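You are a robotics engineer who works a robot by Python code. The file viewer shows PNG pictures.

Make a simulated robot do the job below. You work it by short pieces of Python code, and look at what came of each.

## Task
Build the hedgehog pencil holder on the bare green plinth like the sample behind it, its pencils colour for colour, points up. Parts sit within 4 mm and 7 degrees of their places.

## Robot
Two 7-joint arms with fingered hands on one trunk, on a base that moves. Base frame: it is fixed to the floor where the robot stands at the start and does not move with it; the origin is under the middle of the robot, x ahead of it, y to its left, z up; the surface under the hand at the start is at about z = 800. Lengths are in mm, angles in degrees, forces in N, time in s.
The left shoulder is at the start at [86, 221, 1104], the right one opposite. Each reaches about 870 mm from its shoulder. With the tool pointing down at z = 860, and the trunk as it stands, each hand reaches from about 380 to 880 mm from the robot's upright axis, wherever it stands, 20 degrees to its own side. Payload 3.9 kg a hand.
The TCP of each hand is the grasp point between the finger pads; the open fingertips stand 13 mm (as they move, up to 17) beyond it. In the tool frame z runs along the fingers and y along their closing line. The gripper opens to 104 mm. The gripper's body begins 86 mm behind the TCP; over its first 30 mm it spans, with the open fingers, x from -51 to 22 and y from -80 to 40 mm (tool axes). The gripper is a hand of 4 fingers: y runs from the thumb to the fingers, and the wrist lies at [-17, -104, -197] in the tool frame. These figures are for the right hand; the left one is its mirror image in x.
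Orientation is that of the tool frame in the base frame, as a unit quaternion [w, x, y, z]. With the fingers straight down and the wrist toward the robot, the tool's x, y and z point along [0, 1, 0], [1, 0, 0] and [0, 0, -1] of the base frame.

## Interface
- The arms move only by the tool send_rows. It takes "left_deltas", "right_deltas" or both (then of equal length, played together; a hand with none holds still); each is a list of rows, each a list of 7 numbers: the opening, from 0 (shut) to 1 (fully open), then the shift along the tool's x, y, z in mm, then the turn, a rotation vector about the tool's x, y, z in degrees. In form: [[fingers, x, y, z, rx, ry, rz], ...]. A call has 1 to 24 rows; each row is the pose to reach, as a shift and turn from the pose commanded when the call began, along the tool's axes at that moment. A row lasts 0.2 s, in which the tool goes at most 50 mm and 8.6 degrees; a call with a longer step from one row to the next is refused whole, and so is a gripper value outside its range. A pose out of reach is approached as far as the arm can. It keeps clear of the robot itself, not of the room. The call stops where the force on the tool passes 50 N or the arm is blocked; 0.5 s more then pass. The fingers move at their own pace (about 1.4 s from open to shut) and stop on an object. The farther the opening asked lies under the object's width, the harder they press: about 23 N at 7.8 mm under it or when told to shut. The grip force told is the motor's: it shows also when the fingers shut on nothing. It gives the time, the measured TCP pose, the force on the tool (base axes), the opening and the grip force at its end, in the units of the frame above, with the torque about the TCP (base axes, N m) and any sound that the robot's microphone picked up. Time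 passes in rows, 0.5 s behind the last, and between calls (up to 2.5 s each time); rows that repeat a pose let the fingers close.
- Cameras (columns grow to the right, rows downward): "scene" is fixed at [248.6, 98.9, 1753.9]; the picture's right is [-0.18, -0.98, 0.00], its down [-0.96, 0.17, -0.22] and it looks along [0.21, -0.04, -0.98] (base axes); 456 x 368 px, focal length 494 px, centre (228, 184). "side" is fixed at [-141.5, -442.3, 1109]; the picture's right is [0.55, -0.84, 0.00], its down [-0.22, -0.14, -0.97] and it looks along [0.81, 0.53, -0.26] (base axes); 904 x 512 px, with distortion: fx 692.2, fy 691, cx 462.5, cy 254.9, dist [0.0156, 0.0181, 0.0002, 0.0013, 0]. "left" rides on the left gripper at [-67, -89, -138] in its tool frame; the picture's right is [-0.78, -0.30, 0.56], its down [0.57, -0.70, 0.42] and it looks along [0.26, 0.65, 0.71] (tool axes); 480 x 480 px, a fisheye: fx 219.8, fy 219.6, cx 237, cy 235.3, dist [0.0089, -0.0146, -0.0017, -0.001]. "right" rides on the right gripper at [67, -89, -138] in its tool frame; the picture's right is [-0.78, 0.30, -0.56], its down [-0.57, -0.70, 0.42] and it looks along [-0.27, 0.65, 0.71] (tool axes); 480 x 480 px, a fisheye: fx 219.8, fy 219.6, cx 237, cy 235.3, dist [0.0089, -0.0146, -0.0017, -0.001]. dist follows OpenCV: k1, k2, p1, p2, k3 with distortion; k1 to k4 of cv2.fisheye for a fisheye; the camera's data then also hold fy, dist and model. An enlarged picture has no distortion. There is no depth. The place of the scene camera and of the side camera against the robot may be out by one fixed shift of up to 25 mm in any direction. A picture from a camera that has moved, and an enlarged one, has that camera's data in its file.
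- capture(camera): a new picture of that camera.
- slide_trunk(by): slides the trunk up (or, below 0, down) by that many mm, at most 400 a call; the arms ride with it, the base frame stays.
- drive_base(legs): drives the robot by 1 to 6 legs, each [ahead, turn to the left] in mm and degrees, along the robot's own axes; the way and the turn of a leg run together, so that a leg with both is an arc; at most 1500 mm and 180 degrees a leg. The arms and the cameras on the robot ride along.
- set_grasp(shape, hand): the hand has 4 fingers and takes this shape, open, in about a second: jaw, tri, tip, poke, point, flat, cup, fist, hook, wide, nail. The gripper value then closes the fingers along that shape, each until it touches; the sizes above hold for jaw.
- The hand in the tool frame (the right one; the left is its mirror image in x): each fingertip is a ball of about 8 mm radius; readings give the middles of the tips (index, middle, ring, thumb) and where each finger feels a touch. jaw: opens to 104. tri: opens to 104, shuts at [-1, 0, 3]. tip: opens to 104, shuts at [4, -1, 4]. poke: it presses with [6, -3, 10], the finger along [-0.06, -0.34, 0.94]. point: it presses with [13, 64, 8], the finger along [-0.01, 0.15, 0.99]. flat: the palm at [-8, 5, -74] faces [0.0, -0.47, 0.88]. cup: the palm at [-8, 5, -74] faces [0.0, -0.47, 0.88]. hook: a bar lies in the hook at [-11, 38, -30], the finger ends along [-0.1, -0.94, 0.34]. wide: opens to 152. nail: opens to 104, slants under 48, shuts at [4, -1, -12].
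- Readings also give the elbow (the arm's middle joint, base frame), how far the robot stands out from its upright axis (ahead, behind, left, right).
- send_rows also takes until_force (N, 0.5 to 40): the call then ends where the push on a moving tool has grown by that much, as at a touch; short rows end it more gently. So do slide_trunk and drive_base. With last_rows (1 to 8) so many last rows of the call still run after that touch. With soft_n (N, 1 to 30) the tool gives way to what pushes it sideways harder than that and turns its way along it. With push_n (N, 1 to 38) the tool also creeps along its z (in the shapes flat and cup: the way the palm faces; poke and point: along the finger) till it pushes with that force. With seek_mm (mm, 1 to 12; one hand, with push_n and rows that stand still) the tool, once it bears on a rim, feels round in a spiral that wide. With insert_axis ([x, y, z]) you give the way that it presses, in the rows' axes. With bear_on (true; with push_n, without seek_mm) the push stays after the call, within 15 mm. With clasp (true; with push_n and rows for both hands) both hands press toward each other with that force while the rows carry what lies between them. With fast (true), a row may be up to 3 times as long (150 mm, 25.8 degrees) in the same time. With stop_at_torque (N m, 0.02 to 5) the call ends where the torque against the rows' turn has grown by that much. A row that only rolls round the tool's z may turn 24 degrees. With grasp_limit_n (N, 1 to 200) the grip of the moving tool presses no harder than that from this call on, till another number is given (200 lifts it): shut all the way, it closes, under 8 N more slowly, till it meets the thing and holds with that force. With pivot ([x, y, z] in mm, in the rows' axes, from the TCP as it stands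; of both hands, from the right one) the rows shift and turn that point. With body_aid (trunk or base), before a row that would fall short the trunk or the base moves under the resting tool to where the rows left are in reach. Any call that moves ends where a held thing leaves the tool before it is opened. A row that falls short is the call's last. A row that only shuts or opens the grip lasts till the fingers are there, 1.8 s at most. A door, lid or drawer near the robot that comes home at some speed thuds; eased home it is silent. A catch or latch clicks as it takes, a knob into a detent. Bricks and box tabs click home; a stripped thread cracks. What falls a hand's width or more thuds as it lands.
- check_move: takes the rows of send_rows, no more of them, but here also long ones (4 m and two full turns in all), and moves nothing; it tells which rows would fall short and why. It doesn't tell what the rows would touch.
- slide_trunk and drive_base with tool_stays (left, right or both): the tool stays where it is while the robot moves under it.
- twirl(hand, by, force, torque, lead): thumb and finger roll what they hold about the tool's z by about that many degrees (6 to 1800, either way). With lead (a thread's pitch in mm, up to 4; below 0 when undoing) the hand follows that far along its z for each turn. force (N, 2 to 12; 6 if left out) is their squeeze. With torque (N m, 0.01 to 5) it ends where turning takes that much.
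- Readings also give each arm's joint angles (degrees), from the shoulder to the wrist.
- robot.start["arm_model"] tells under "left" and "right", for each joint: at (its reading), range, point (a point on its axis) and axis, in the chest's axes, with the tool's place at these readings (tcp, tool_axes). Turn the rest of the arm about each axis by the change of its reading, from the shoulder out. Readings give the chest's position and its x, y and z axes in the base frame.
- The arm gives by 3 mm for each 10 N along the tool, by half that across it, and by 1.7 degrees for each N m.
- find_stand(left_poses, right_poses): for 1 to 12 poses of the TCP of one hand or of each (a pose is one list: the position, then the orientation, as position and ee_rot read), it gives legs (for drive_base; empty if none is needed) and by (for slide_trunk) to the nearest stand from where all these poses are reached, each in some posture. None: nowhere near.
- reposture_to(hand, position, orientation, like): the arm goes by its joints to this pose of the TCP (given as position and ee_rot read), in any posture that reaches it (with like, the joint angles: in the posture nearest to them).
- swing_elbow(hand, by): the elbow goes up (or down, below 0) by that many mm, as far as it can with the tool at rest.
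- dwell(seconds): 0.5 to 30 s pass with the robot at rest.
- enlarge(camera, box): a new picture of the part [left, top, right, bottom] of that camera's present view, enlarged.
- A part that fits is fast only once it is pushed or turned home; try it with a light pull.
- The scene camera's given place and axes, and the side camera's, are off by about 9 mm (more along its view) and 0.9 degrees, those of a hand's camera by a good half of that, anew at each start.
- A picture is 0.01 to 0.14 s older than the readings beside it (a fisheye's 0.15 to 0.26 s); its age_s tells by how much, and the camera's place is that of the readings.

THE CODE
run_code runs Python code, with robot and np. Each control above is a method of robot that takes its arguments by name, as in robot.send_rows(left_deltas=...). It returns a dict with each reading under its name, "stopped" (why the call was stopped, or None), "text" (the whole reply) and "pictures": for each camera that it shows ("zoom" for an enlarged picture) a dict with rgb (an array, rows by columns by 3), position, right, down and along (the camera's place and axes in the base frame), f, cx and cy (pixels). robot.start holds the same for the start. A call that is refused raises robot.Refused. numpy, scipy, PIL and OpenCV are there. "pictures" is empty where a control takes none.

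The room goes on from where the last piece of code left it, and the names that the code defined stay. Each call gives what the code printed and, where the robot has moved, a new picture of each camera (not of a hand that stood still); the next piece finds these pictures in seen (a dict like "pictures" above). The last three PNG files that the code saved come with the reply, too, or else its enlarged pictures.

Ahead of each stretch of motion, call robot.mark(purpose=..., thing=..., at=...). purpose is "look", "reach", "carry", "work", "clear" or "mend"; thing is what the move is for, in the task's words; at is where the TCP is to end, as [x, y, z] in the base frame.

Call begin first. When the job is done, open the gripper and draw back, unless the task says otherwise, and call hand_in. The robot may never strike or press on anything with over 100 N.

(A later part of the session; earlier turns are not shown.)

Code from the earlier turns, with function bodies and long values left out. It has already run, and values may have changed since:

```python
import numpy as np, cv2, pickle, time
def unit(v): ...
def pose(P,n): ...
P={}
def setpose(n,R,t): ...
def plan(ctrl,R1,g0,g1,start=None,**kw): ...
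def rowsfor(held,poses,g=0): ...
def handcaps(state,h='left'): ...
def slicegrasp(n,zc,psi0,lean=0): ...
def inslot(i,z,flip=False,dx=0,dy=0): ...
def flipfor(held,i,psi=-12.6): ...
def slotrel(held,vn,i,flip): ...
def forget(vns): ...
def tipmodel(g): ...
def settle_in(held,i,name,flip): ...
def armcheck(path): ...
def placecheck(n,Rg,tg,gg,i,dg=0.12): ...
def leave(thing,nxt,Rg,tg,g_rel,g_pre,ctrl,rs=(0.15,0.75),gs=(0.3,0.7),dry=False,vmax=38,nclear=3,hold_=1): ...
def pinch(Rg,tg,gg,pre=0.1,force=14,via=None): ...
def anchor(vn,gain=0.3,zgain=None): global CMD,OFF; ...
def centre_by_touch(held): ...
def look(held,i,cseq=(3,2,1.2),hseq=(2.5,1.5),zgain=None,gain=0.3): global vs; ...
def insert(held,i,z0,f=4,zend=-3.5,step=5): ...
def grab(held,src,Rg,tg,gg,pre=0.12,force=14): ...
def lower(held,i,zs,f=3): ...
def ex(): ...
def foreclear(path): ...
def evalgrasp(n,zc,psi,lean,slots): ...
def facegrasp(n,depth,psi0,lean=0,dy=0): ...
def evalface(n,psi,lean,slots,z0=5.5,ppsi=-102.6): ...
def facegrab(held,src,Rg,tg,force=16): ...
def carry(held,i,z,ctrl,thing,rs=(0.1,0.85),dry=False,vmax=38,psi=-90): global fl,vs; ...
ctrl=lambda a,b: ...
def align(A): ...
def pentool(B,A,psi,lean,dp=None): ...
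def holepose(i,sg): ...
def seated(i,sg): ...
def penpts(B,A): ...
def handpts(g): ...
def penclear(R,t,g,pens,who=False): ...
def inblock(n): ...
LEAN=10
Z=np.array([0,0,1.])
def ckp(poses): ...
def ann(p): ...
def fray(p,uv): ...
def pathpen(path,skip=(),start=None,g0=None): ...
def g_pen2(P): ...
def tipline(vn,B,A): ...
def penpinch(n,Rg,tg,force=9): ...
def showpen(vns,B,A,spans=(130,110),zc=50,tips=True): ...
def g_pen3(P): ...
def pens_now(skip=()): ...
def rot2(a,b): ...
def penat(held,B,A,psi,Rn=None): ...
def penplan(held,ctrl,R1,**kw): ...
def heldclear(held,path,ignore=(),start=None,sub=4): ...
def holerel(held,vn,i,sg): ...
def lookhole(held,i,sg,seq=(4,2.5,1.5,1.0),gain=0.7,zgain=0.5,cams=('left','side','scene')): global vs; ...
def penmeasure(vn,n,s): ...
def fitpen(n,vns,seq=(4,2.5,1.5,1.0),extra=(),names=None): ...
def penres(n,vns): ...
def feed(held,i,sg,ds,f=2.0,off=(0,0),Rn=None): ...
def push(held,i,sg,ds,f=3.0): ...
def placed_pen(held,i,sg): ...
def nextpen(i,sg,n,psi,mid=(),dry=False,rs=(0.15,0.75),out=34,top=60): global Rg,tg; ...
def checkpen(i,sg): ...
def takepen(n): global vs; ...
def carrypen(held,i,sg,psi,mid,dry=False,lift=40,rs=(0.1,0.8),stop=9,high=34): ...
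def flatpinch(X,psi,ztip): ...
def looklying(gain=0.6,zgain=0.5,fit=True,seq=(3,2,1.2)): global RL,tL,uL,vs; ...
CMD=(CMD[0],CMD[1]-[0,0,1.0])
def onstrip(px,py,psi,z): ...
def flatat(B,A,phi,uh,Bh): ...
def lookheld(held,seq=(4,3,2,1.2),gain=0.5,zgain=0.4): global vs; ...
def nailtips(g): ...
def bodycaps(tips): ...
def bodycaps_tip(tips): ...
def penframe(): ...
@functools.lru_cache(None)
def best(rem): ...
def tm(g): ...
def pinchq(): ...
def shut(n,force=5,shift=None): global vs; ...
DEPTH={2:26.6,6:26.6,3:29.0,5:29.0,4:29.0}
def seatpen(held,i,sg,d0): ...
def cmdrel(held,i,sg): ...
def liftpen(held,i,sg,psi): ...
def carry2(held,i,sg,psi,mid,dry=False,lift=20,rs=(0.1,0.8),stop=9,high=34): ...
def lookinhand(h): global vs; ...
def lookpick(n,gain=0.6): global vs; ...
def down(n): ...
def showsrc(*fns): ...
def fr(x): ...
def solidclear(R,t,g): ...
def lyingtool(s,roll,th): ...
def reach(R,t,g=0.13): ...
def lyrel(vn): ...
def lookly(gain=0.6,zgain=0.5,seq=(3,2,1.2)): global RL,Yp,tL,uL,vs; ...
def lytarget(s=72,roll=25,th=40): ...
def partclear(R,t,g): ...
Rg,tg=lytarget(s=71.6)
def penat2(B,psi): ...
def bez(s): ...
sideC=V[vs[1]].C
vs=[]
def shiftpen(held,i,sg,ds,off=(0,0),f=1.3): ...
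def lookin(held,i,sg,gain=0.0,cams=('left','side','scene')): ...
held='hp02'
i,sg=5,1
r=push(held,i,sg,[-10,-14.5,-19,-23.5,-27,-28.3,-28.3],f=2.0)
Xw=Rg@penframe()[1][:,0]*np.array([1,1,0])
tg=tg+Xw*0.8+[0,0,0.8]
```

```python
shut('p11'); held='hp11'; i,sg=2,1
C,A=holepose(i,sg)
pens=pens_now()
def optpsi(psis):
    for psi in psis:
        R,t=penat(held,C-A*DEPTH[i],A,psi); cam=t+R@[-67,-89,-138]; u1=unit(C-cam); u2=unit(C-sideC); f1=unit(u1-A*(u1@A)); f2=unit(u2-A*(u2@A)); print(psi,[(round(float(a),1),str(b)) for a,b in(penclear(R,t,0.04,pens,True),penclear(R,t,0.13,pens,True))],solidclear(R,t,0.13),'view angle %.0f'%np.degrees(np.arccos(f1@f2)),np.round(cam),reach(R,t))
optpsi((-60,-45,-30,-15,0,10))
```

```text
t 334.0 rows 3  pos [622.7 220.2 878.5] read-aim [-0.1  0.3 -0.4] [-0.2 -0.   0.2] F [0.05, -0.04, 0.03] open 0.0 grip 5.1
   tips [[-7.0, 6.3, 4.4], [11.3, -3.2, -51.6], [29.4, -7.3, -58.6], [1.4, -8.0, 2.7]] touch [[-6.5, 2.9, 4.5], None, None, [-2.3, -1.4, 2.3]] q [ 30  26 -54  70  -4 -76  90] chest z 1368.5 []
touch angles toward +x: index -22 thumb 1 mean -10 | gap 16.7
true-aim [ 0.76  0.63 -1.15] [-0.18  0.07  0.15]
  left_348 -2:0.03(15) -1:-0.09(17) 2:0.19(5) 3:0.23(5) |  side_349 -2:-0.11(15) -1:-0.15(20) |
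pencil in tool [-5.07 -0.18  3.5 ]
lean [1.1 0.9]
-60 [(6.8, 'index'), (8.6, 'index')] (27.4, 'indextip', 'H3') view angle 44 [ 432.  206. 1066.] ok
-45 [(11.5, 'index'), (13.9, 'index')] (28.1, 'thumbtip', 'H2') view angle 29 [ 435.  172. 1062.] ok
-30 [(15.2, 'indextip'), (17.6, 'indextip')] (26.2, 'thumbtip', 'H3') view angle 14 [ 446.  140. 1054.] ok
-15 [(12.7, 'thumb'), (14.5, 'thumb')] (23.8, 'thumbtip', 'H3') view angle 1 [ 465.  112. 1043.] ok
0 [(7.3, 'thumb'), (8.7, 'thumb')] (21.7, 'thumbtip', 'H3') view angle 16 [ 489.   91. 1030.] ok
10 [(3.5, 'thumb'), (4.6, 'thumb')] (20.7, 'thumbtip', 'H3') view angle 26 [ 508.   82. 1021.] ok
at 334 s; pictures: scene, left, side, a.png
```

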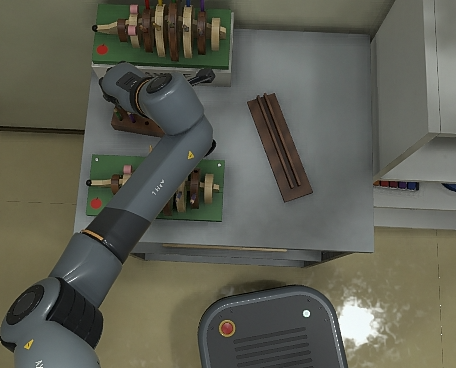

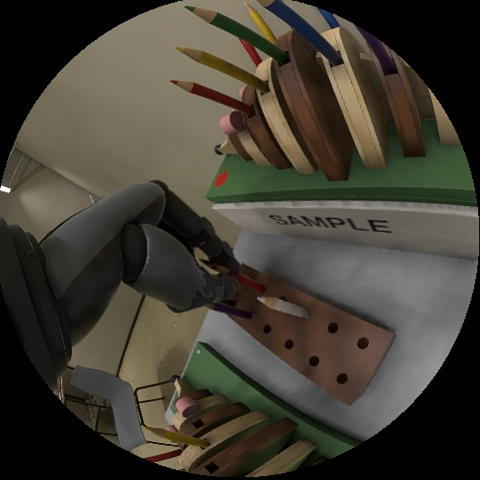

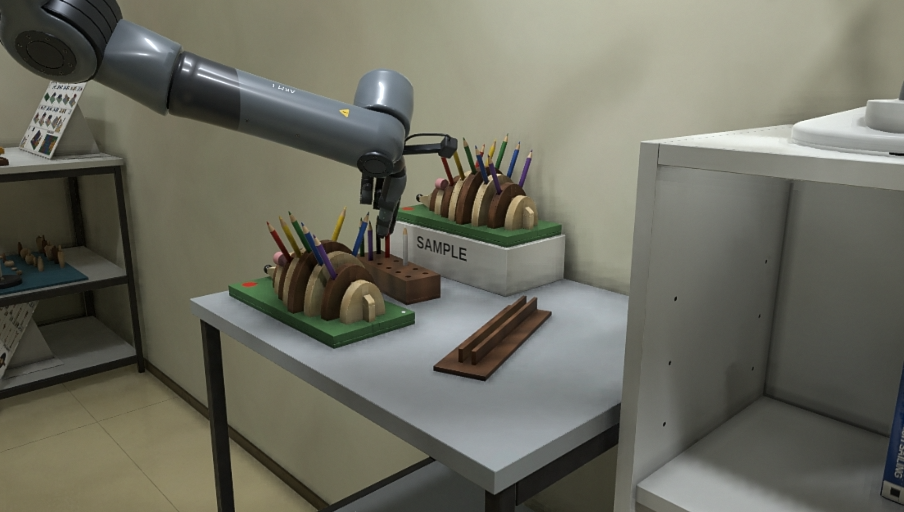

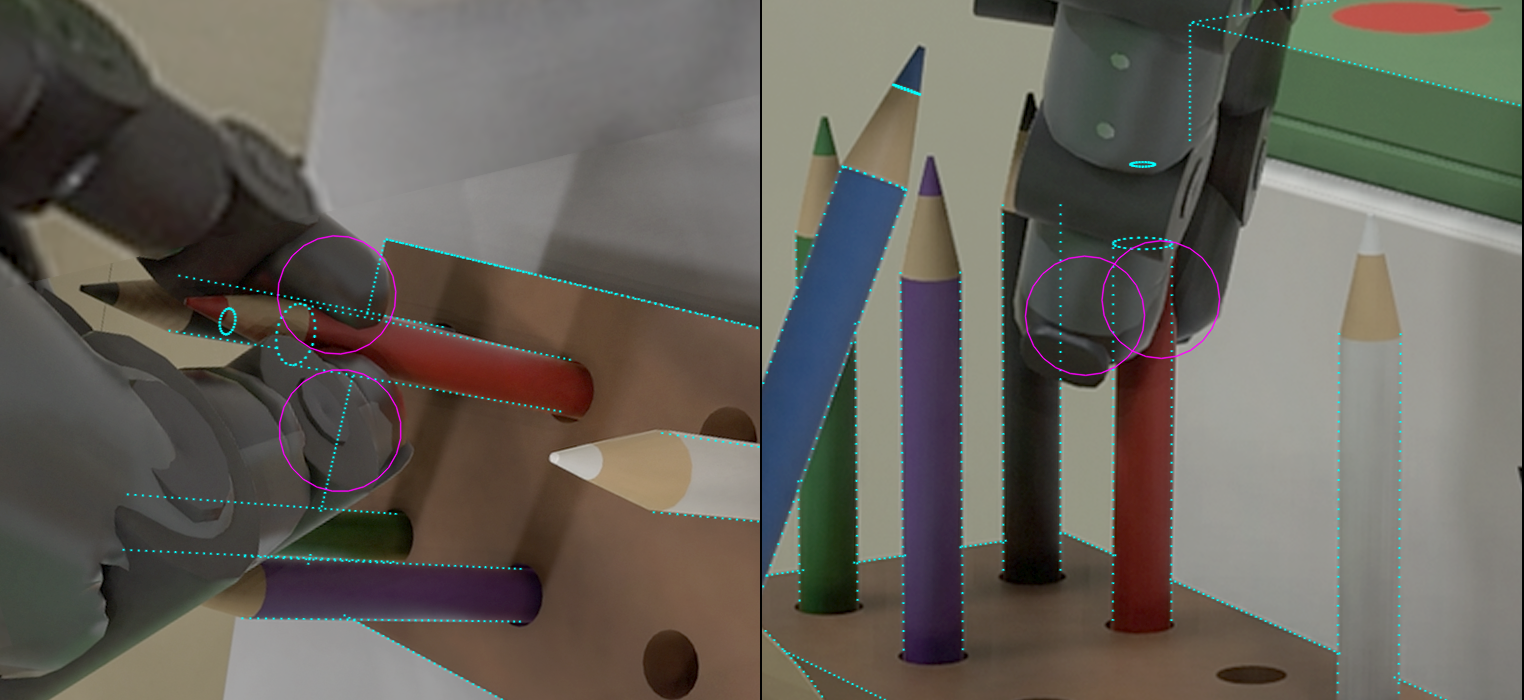

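```python
carrypen(held,i,sg,-48,[[-2,-4,108],[560,210,928]],dry=True,high=32,stop=8,rs=(0.12,0.88))
```

```text
pencil to: H2 6.9 (row 13), block 14.8 (row 0), p01 16.1 (row 3), Q3f 18.1 (row 11), p10 20.0 (row 0)
hand to pencils (8.0, 'thumbtip', 0)
hand to pencils (9.6, 'index', 1)
clearance: indextip-H3 27.3 (row 20), thumbtip-block 32.8 (row 0), indexbase-splinth 43.8 (row 0), index-H4 48.5 (row 20), indexbase-x_p2n 51.2 (row 2), indexbase-x_s1 63.0 (row 0)
rows 19 every row is in reach

[[625, 216, 813], [625, 216, 826], [625, 216, 847], [624, 215, 861], [619, 214, 884], [612, 213, 900], [602, 212, 910], [591, 212, 916], [578, 212, 918], [565, 212, 918], [552, 213, 915], [538, 214, 911], [520, 216, 904], [504, 218, 892], [498, 219, 884], [495, 220, 878], [494, 220, 876], [494, 220, 876], [494, 220, 876]]
at 334 s; pictures: scene, side
```

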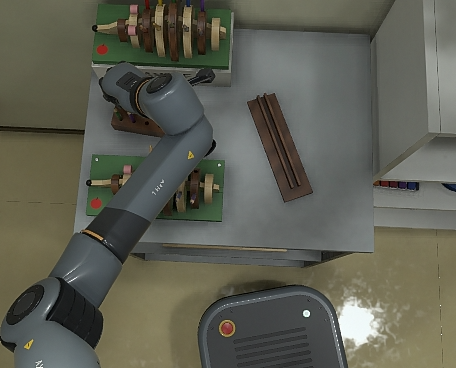

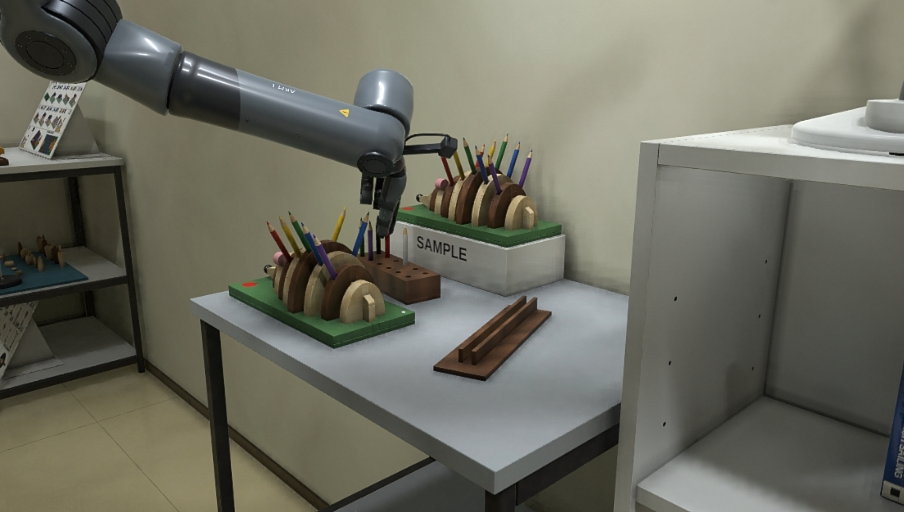

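```python
e=carrypen(held,i,sg,-48,[[-2,-4,108],[560,210,928]],high=32,stop=9,rs=(0.12,0.88)); cmdrel(held,i,sg); pinchq()
```

```text
pencil to: H2 7.8 (row 13), block 14.8 (row 0), p01 16.1 (row 3), Q3f 18.1 (row 11), p10 20.0 (row 0)
hand to pencils (8.0, 'thumbtip', 0)
hand to pencils (9.6, 'index', 1)
clearance: indextip-H3 27.3 (row 20), thumbtip-block 32.8 (row 0), indexbase-splinth 43.8 (row 0), index-H4 48.5 (row 20), indexbase-x_p2n 51.2 (row 2), indexbase-x_s1 63.0 (row 0)
rows 19 every row is in reach

t 338.0 rows 19  pos [522.4 216.3 940.9] read-aim [-2.1 -1.3 -0.3] [ 0.2 -0.3  0.3] F [-0.44, 0.35, -0.19] open 0.0 grip 3.5
   tips [[-7.0, 6.3, 4.4], [11.3, -3.2, -51.6], [30.2, -6.1, -60.5], [0.6, -8.2, 3.4]] touch [[-7.0, 2.5, 3.8], None, None, [-4.4, -2.5, 2.4]] q [ 22  53 -45 107  42 -64  21] chest z 1369.1 []
hp11 x=-12.84(0.31) y=-10.35(0.28) z=68.94(0.24) yaw=56.58(0.00) rx=0.19(0.40) ry=169.24(0.37)
Tl216 e0=-0.15(0.03) e1=0.10(0.06) e2=-0.08(0.03) e3=0.25(0.12) e4=1.47(0.07) e5=-0.73(0.10)
true-aim [-1.84  0.15 -1.06] [ 0.04 -0.19  0.18]
end: along spine -1.59 outward -1.66 height 7.93 | lean spine 2.7 outward 0.5
  left_350 -2:-0.04(26) -1:0.01(32) 0:0.09(7) 2:-0.03(5) 3:0.11(7) |  side_351 -2:0.10(26) -1:0.11(23) 2:-0.05(7) 3:-0.00(8) |
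cmd end: spine -1.66 outward -1.44 height 8.64 | lean 2.7 0.6
read end: spine -0.24 outward -1.81 height 8.62 | lean 2.8 0.5
touch angles toward +x: index -27 thumb -13 mean -20 | gap 16.4
at 338 s; pictures: scene, left, side, a.png
```

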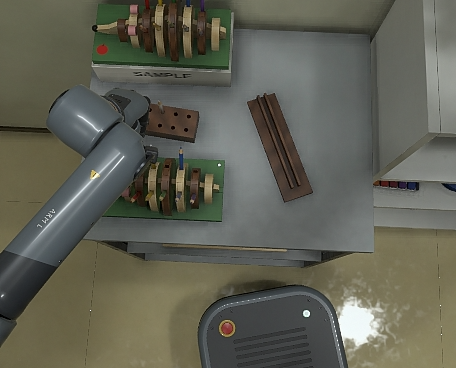

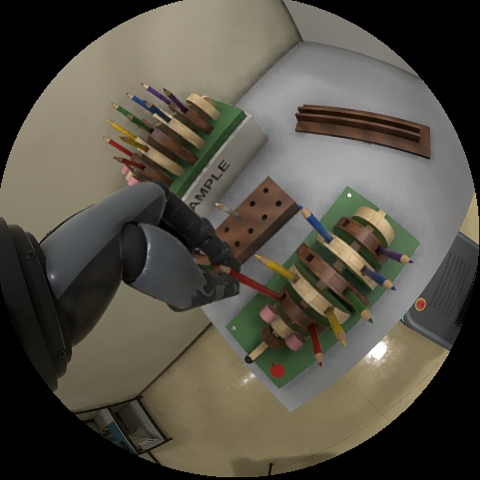

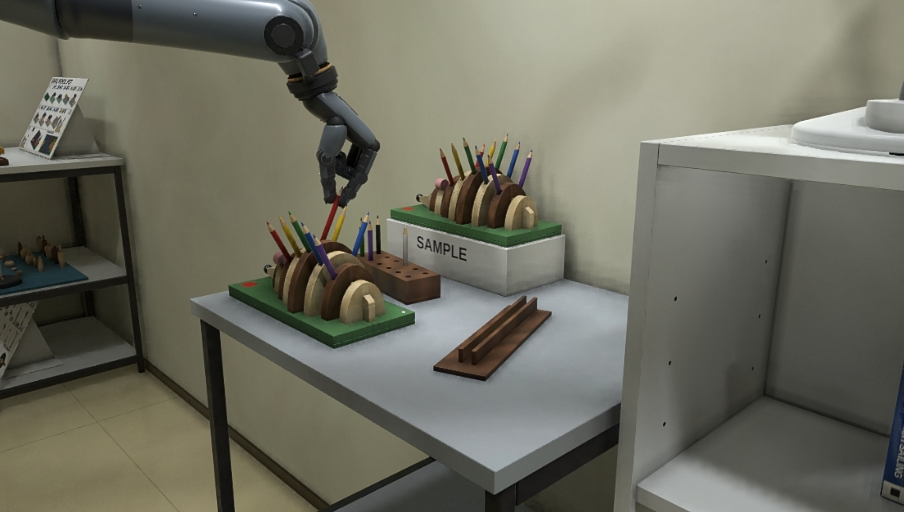

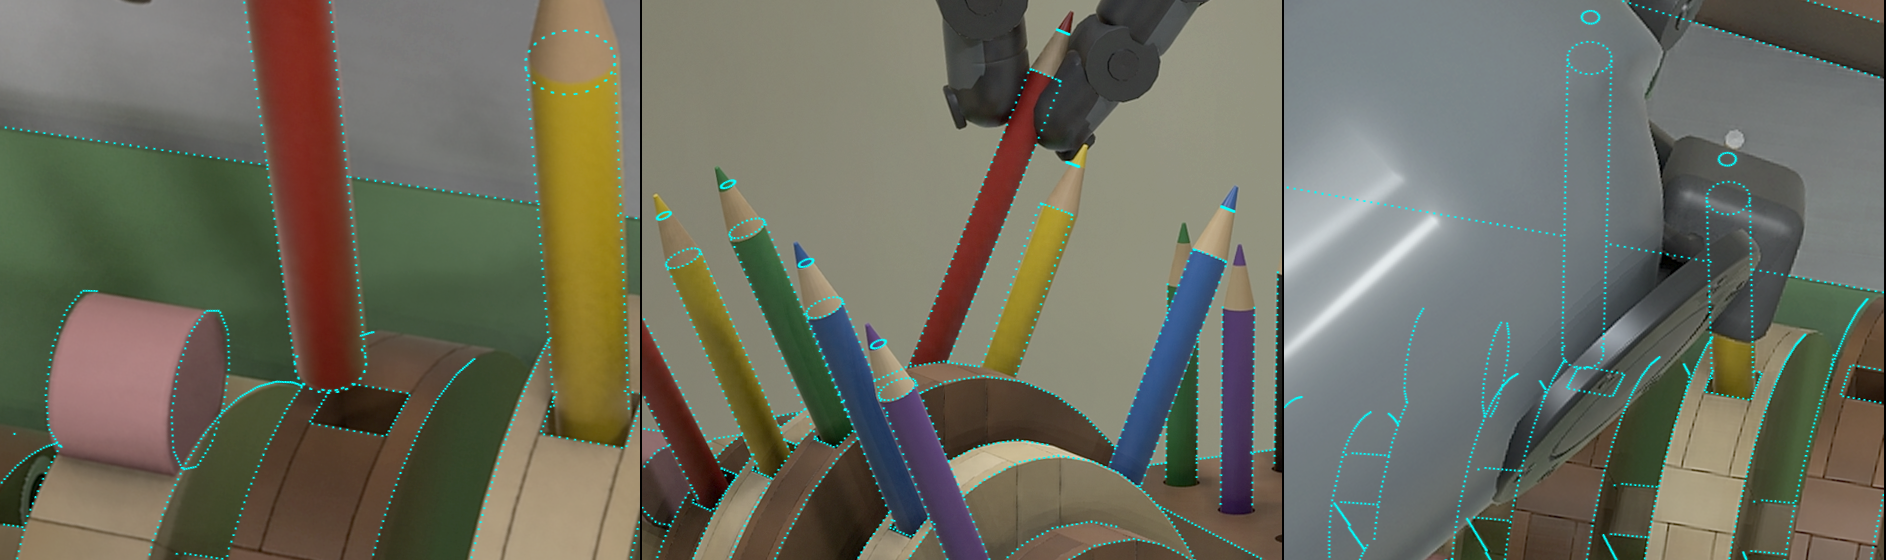

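```python
r=feed(held,i,sg,[7,4.5,3.3,3.3,3.3],f=1.5)
e=lookhole(held,i,sg,(2.5,1.5,1.0),gain=0.5,cams=('left','side')); penres(held,vs); cmdrel(held,i,sg); pinchq()
```

```text
t 339.2 rows 5  pos [522.6 217.3 934.8] read-aim [ 0.6 -2.4 -0.5] [ 0.2 -0.3  0.1] F [0.22, -0.17, -0.13] open 0.0 grip 2.9
   tips [[-7.0, 6.3, 4.4], [11.3, -3.2, -51.6], [30.2, -6.1, -60.5], [0.6, -8.2, 3.4]] touch [[-6.9, 3.4, 4.1], None, None, [-3.9, -1.8, 3.3]] q [ 20  53 -44 107  43 -62  21] chest z 1369.1 []
hp11 x=-12.93(0.31) y=-10.49(0.35) z=68.95(0.23) yaw=56.58(0.00) rx=0.13(0.40) ry=169.19(0.40)
Tl218 e0=-0.12(0.04) e1=0.15(0.06) e2=-0.17(0.03) e3=-1.02(0.12) e4=1.16(0.07) e5=-0.45(0.10)
true-aim [-0.43 -1.19 -1.  ] [ 0.13 -0.12 -0.05]
end: along spine 1.11 outward 0.15 height 2.24 | lean spine -0.1 outward 0.0
  left_353 -2:-0.01(27) -1:-0.01(33) 0:0.09(5) 2:-0.02(5) 3:0.14(7) |  side_354 -2:0.12(24) -1:0.15(21) 2:-0.08(7) 3:-0.01(8) |
cmd end: spine 0.58 outward -0.04 height 2.73 | lean -0.1 0.0
read end: spine 1.94 outward 1.28 height 3.15 | lean 0.0 -0.1
touch angles toward +x: index -26 thumb -7 mean -16 | gap 16.4
at 339 s; pictures: scene, left, side, a.png
```

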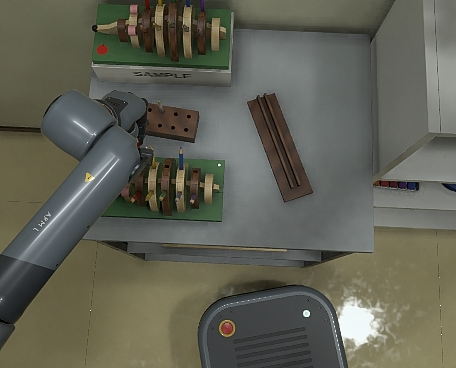

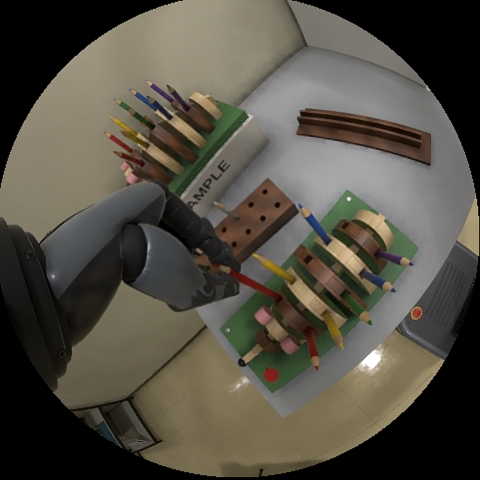

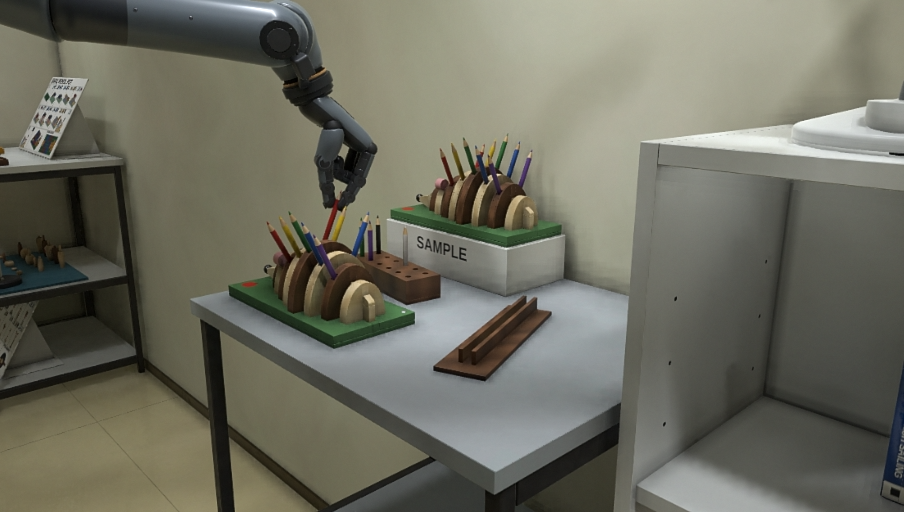

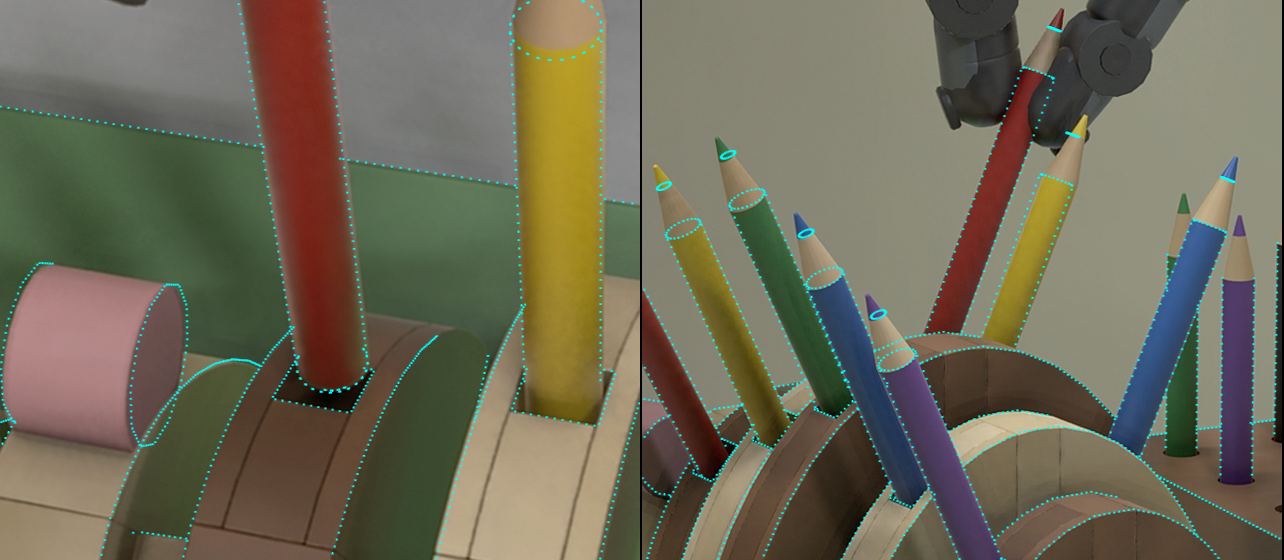

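```python
r=shiftpen(held,i,sg,[2.6,1.4,0,0,0],off=(-1.0,-0.45))
e=lookin(held,i,sg,cams=('left','side')); pinchq()
```

```text
t 340.4 rows 5  pos [521.5 220.  933.1] read-aim [ 1.  -0.4  0.6] [ 0.2 -0.2  0.1] F [0.14, 0.08, 0.31] open 0.0 grip 3.1
   tips [[-7.0, 6.3, 4.4], [11.3, -3.2, -51.6], [30.2, -6.1, -60.5], [1.9, -8.2, 2.9]] touch [[-7.2, 3.3, 4.3], None, None, [-2.2, -3.0, 3.3]] q [ 20  53 -44 106  44 -62  21] chest z 1369.1 []
hp11 x=-12.56(0.29) y=-11.85(0.29) z=68.44(0.24) yaw=56.58(0.00) rx=0.78(0.37) ry=168.06(0.35)
Tl220 e0=-0.13(0.04) e1=0.17(0.06) e2=-0.16(0.03) e3=-0.48(0.12) e4=0.84(0.07) e5=-0.20(0.10)
true-aim [0.5  0.48 0.37] [ 0.05 -0.05 -0.02]
end: along spine -1.71 outward -1.54 height 0.83 | lean spine 0.2 outward 1.3
  left_355 -2:-0.08(27) -1:0.09(33) 0:-0.08(7) 2:-0.02(7) 3:0.07(7) |  side_356 -2:0.00(26) -1:-0.01(19) 2:-0.01(7) 3:0.05(8) |
slid up in pinch 0.33, end moved sideways 1.47
touch angles toward +x: index -35 thumb -7 mean -21 | gap 17.1
at 340 s; pictures: scene, side, a.png
```

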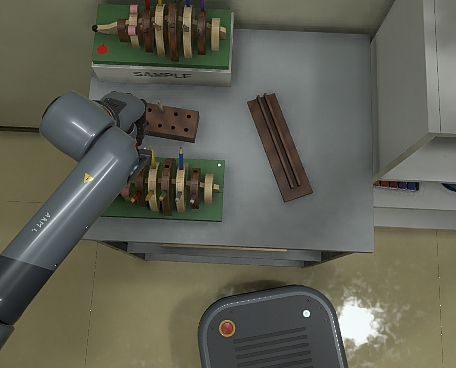

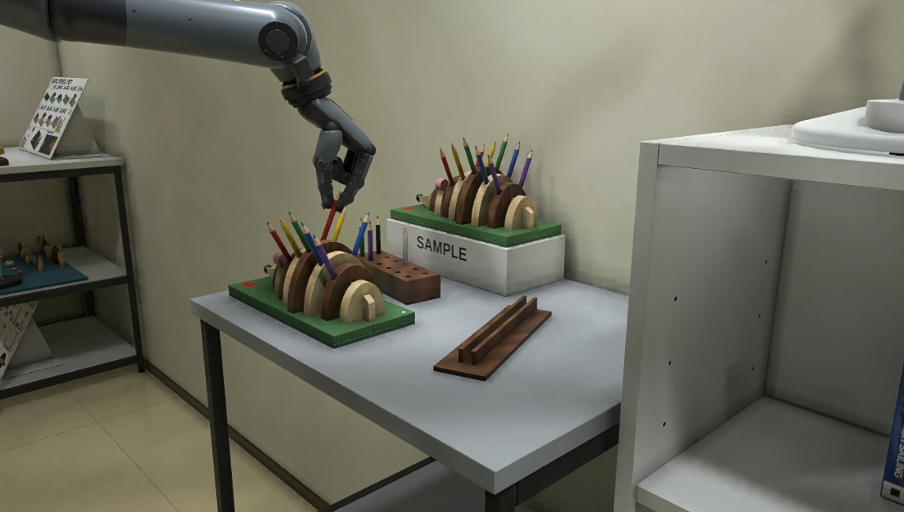

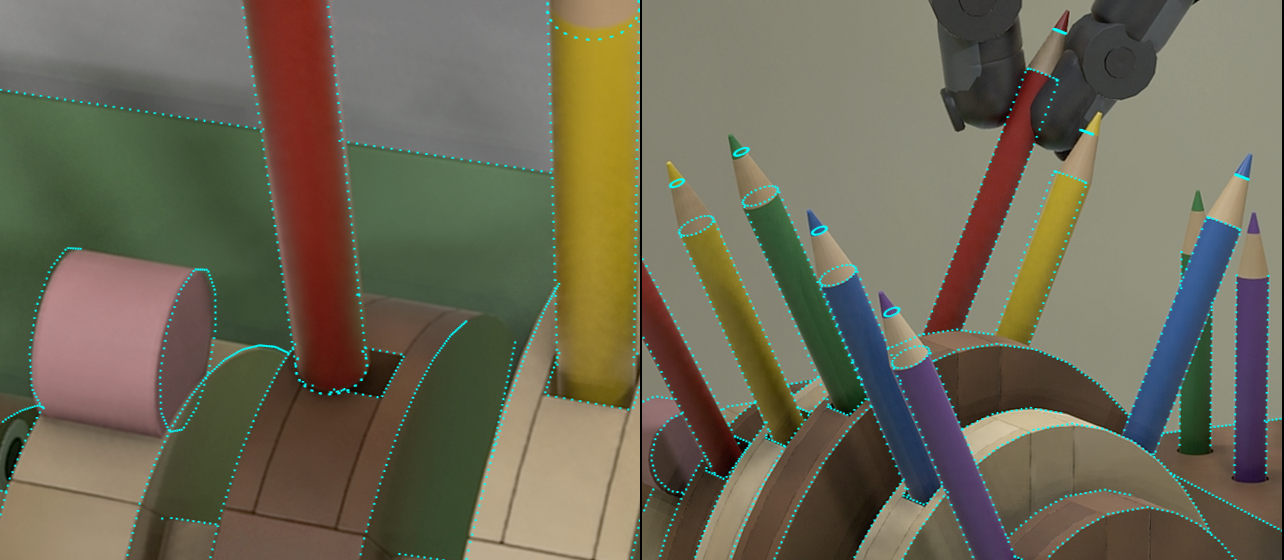

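```python
cmdrel(held,i,sg)
h=(CMD[1]+CMD[0]@pose(P,held)[1]-C)@A
r=shiftpen(held,i,sg,[h+0.3,h,h-0.3,h-0.3],off=(1.3,1.2))
e=lookin(held,i,sg,cams=('left','side')); pinchq(); cmdrel(held,i,sg)
```

```text
cmd end: spine -1.06 outward -1.78 height 0.34 | lean 0.1 1.3
read end: spine -1.09 outward -0.84 height 1.26 | lean 0.3 1.2
t 341.4 rows 4  pos [521.6 217.9 933.2] read-aim [ 0.5 -1.   1.6] [ 0.2 -0.2  0.1] F [-0.1, -1.0, -0.4] open 0.0 grip 2.8
   tips [[-7.0, 6.3, 4.4], [11.3, -3.2, -51.6], [30.2, -6.1, -60.5], [1.9, -8.2, 2.9]] touch [[-7.7, 2.6, 4.0], None, None, [-3.1, -2.8, 2.9]] q [ 20  53 -44 106  43 -62  21] chest z 1369.1 []
hp11 x=-11.46(0.30) y=-13.42(0.29) z=68.22(0.24) yaw=56.58(0.00) rx=2.21(0.38) ry=167.55(0.36)
Tl221 e0=-0.13(0.04) e1=0.18(0.06) e2=-0.20(0.03) e3=0.13(0.12) e4=1.15(0.07) e5=-0.88(0.10)
true-aim [0.61 0.16 0.7 ] [ 0.06 -0.03 -0.05]
end: along spine -1.55 outward -1.64 height 0.83 | lean spine 1.3 outward 2.2
  left_357 -2:-0.03(27) -1:0.09(33) 0:-0.05(7) 2:-0.01(7) 3:0.07(7) |  side_358 -2:0.05(24) -1:0.04(20) 2:-0.05(6) 3:0.02(8) |
slid up in pinch 0.05, end moved sideways 1.93
touch angles toward +x: index -42 thumb -11 mean -27 | gap 17.1
cmd end: spine -1.17 outward -1.89 height -0.03 | lean 1.3 2.3
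read end: spine -0.47 outward -1.69 height 1.66 | lean 1.4 2.1
at 341 s; pictures: scene, side, a.png
```

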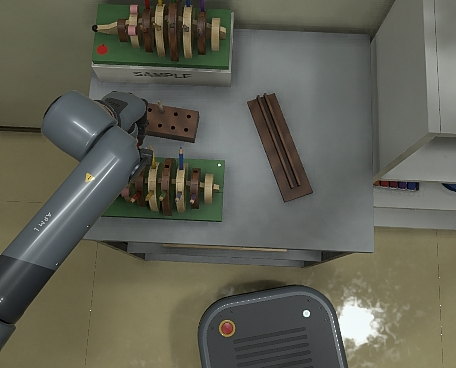

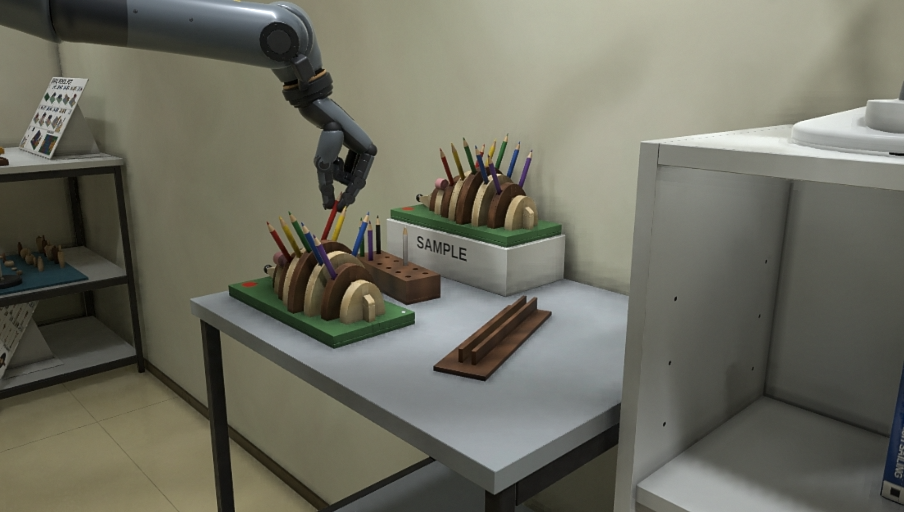

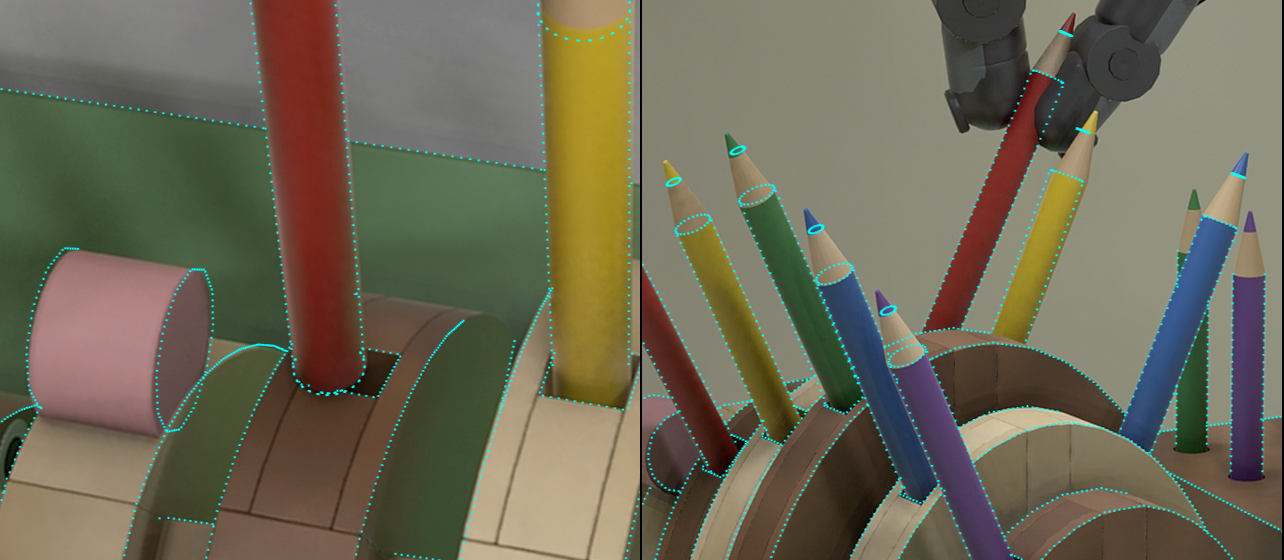

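```python
h=(CMD[1]+CMD[0]@pose(P,held)[1]-C)@A
r=shiftpen(held,i,sg,[h+1.6,h+2.3,h+2.3,h+2.3],off=(0.2,0.2))
e=lookin(held,i,sg,cams=('left','side')); pinchq(); cmdrel(held,i,sg)
```

```text
t 342.4 rows 4  pos [522.  218.1 933.3] read-aim [-0.1 -0.4 -0.2] [ 0.2 -0.2  0.1] F [0.25, -0.1, -0.45] open 0.0 grip 3.5
   tips [[-7.0, 6.3, 4.4], [11.3, -3.2, -51.6], [30.2, -6.1, -60.5], [1.9, -8.2, 2.9]] touch [[-7.6, 3.1, 4.0], None, None, [-3.3, -3.5, 2.8]] q [ 20  53 -44 106  43 -62  21] chest z 1369.1 []
hp11 x=-11.64(0.29) y=-12.57(0.30) z=68.45(0.24) yaw=56.58(0.00) rx=2.03(0.36) ry=168.28(0.35)
Tl222 e0=-0.12(0.04) e1=0.18(0.06) e2=-0.16(0.03) e3=-0.38(0.12) e4=0.19(0.07) e5=-0.19(0.10)
true-aim [-0.48 -0.19 -0.37] [ 0.07 -0.03 -0.02]
end: along spine -0.42 outward -1.11 height 1.45 | lean spine 1.4 outward 1.5
  left_359 -2:-0.06(28) -1:0.06(33) 0:0.05(7) 2:-0.06(7) 3:0.05(7) |  side_360 -2:-0.00(30) -1:-0.00(20) 2:-0.01(7) 3:0.06(8) |
slid up in pinch -0.08, end moved sideways 0.89
touch angles toward +x: index -42 thumb -16 mean -29 | gap 17.1
cmd end: spine -0.62 outward -0.90 height 1.98 | lean 1.3 1.5
read end: spine -0.40 outward -0.62 height 1.78 | lean 1.4 1.4
at 342 s; pictures: scene, side, a.png
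```

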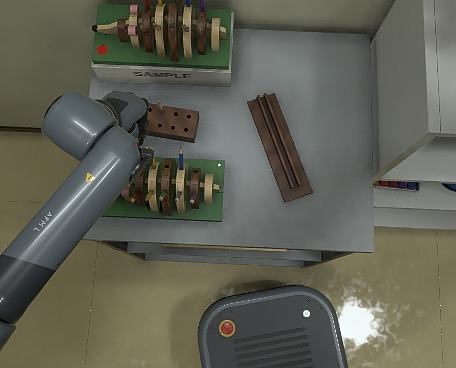

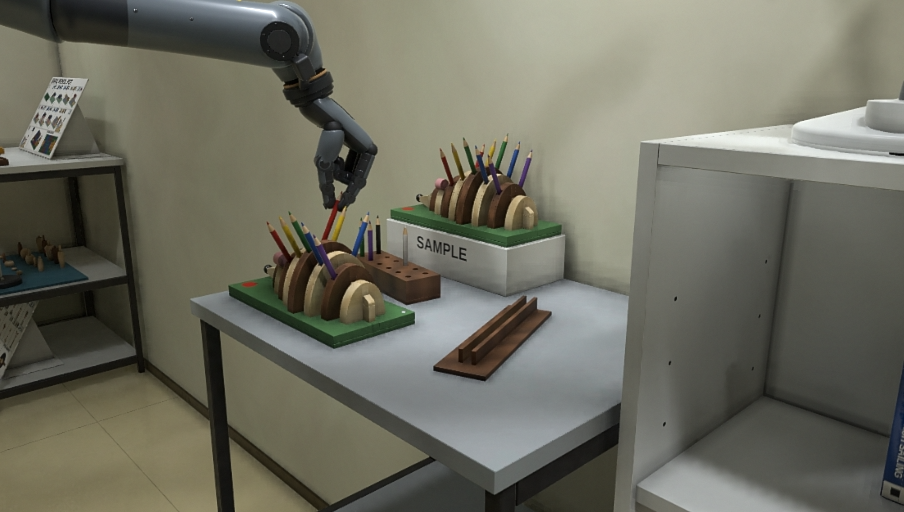

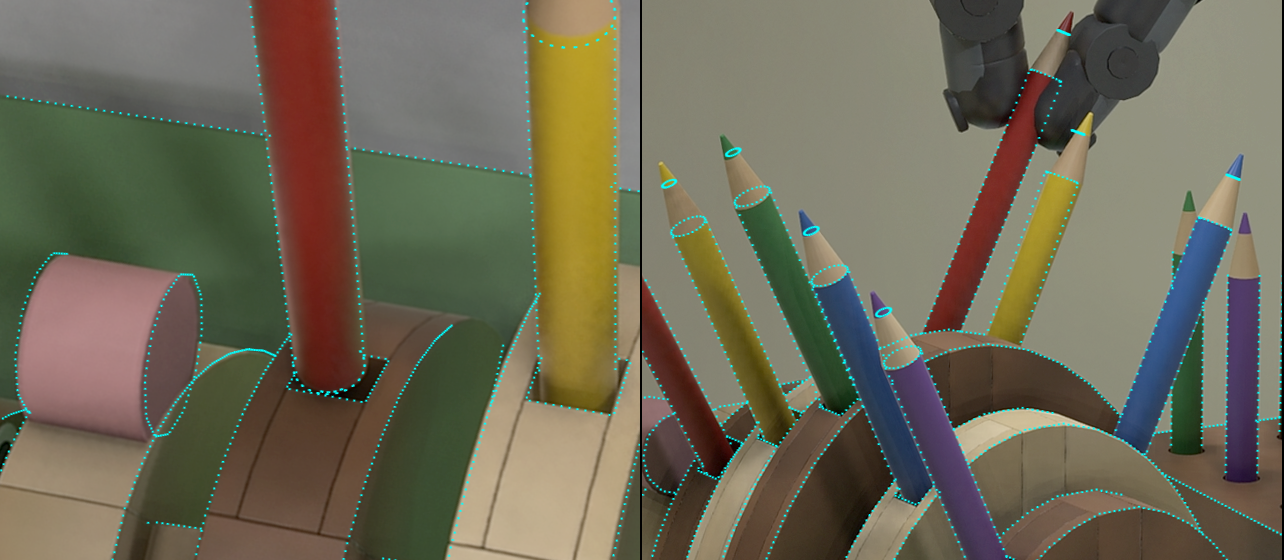

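```python
r=shiftpen(held,i,sg,[2.2,1.0,-0.3,-0.9,-0.9,-0.9],off=(0.6,0.75),f=1.0)
e=lookin(held,i,sg,cams=('left','side')); pinchq(); cmdrel(held,i,sg)
```

```text
t 343.8 rows 6  pos [522.5 218.  930.8] read-aim [1.  0.  0.2] [ 0.2 -0.2  0.1] F [0.09, 0.03, 0.19] open 0.0 grip 3.1
   tips [[-7.0, 6.3, 4.4], [11.3, -3.2, -51.6], [30.2, -6.1, -60.5], [1.9, -8.2, 2.9]] touch [[-6.7, 2.6, 4.2], None, None, [-4.0, -2.7, 2.4]] q [ 20  52 -44 106  43 -62  21] chest z 1369.1 []
hp11 x=-11.72(0.56) y=-12.65(0.70) z=68.63(0.25) yaw=56.58(0.00) rx=1.97(0.38) ry=168.02(0.75)
Tl223 e0=-0.13(0.04) e1=0.18(0.06) e2=-0.18(0.03) e3=-0.91(0.12) e4=0.15(0.07) e5=-0.46(0.10)
true-aim [ 0.1   0.15 -0.22] [ 0.06 -0.03 -0.03]
end: along spine -0.23 outward -0.03 height -1.31 | lean spine 1.1 outward 1.8
  left_361 -2:-0.06(28) -1:0.08(33) 2:-0.03(7) 3:0.07(7) |  side_362 -2:0.02(28) -1:0.01(21) 2:-0.03(7) 3:0.03(8) |
slid up in pinch -0.20, end moved sideways 0.08
touch angles toward +x: index -27 thumb -15 mean -21 | gap 17.1
cmd end: spine 0.03 outward -0.20 height -1.13 | lean 1.0 1.8
read end: spine -0.37 outward 0.82 height -0.52 | lean 1.2 1.7
at 344 s; pictures: scene, left, side, a.png
```

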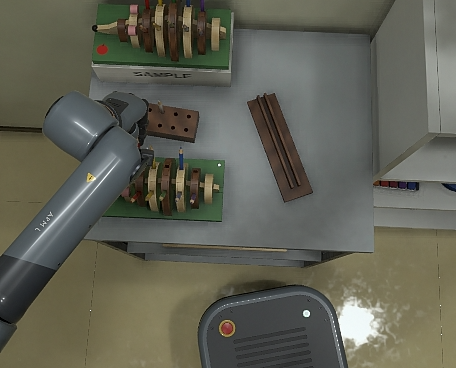

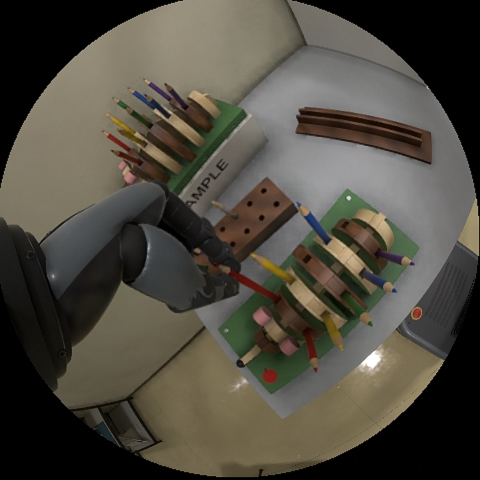

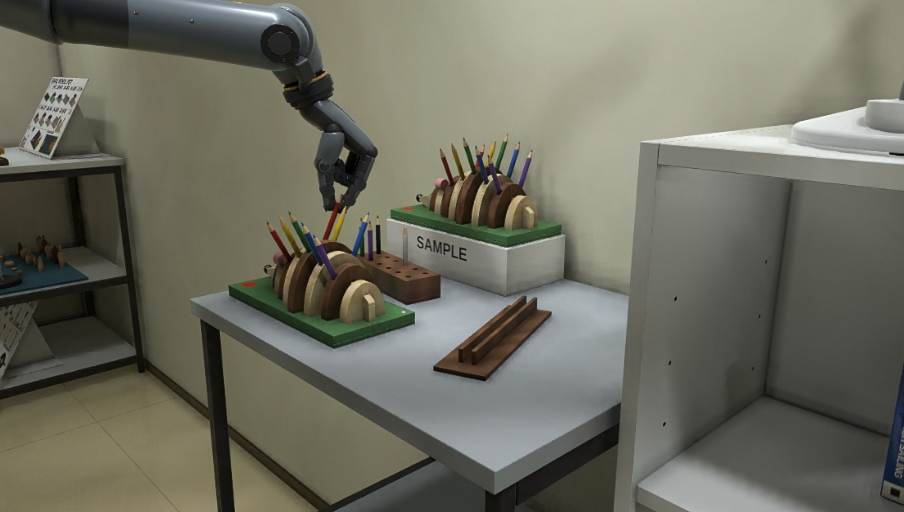

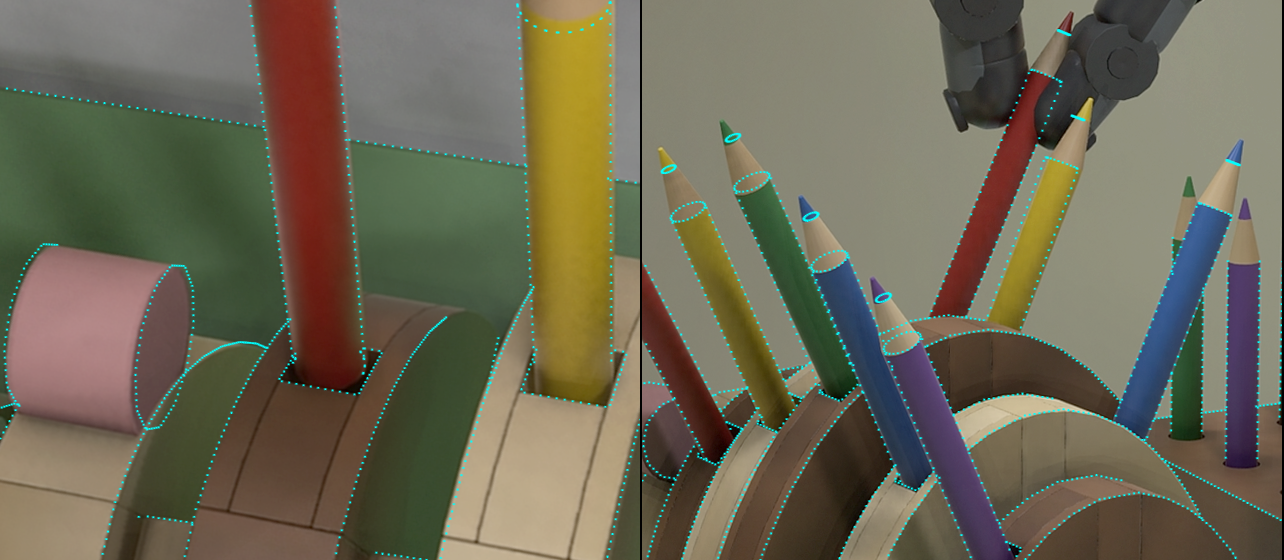

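```python
r=shiftpen(held,i,sg,[-2.4,-4.2,-6.5,-6.5,-6.5],off=(0.0,-0.5),f=1.2)
e=lookin(held,i,sg,gain=0.5,cams=('left','side')); pinchq(); cmdrel(held,i,sg)
```

```text
t 345.0 rows 5  pos [519.3 217.5 926.1] read-aim [ 0.4 -1.1  0.2] [ 0.2 -0.2  0.1] F [-0.18, 0.41, 0.21] open 0.7 grip 2.8
   tips [[-7.0, 6.3, 4.4], [11.3, -3.2, -51.6], [30.2, -6.1, -60.5], [1.9, -8.2, 2.9]] touch [[-7.3, 3.4, 3.0], None, None, [-3.5, -3.5, 3.7]] q [ 20  52 -44 106  42 -61  21] chest z 1369.1 []
hp11 x=-11.57(0.62) y=-12.39(0.79) z=68.30(0.26) yaw=56.58(0.00) rx=1.87(0.42) ry=168.57(0.81)
Tl224 e0=-0.14(0.04) e1=0.21(0.06) e2=-0.20(0.03) e3=0.06(0.11) e4=0.58(0.06) e5=-1.05(0.10)
true-aim [ 0.44 -0.5  -0.8 ] [ 0.04  0.   -0.06]
end: along spine 0.21 outward 0.28 height -6.61 | lean spine 1.0 outward 1.3
  left_363 -2:-0.02(25) -1:0.09(30) 2:-0.05(7) 3:0.04(7) |  side_364 -2:-0.02(24) -1:-0.03(15) 2:-0.00(7) 3:0.06(8) |
slid up in pinch 0.39, end moved sideways 0.23
touch angles toward +x: index -33 thumb -17 mean -25 | gap 17.1
cmd end: spine 0.04 outward -0.13 height -6.35 | lean 1.0 1.3
read end: spine 0.68 outward 0.14 height -5.63 | lean 1.1 1.1
at 345 s; pictures: scene, left, side, a.png
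```

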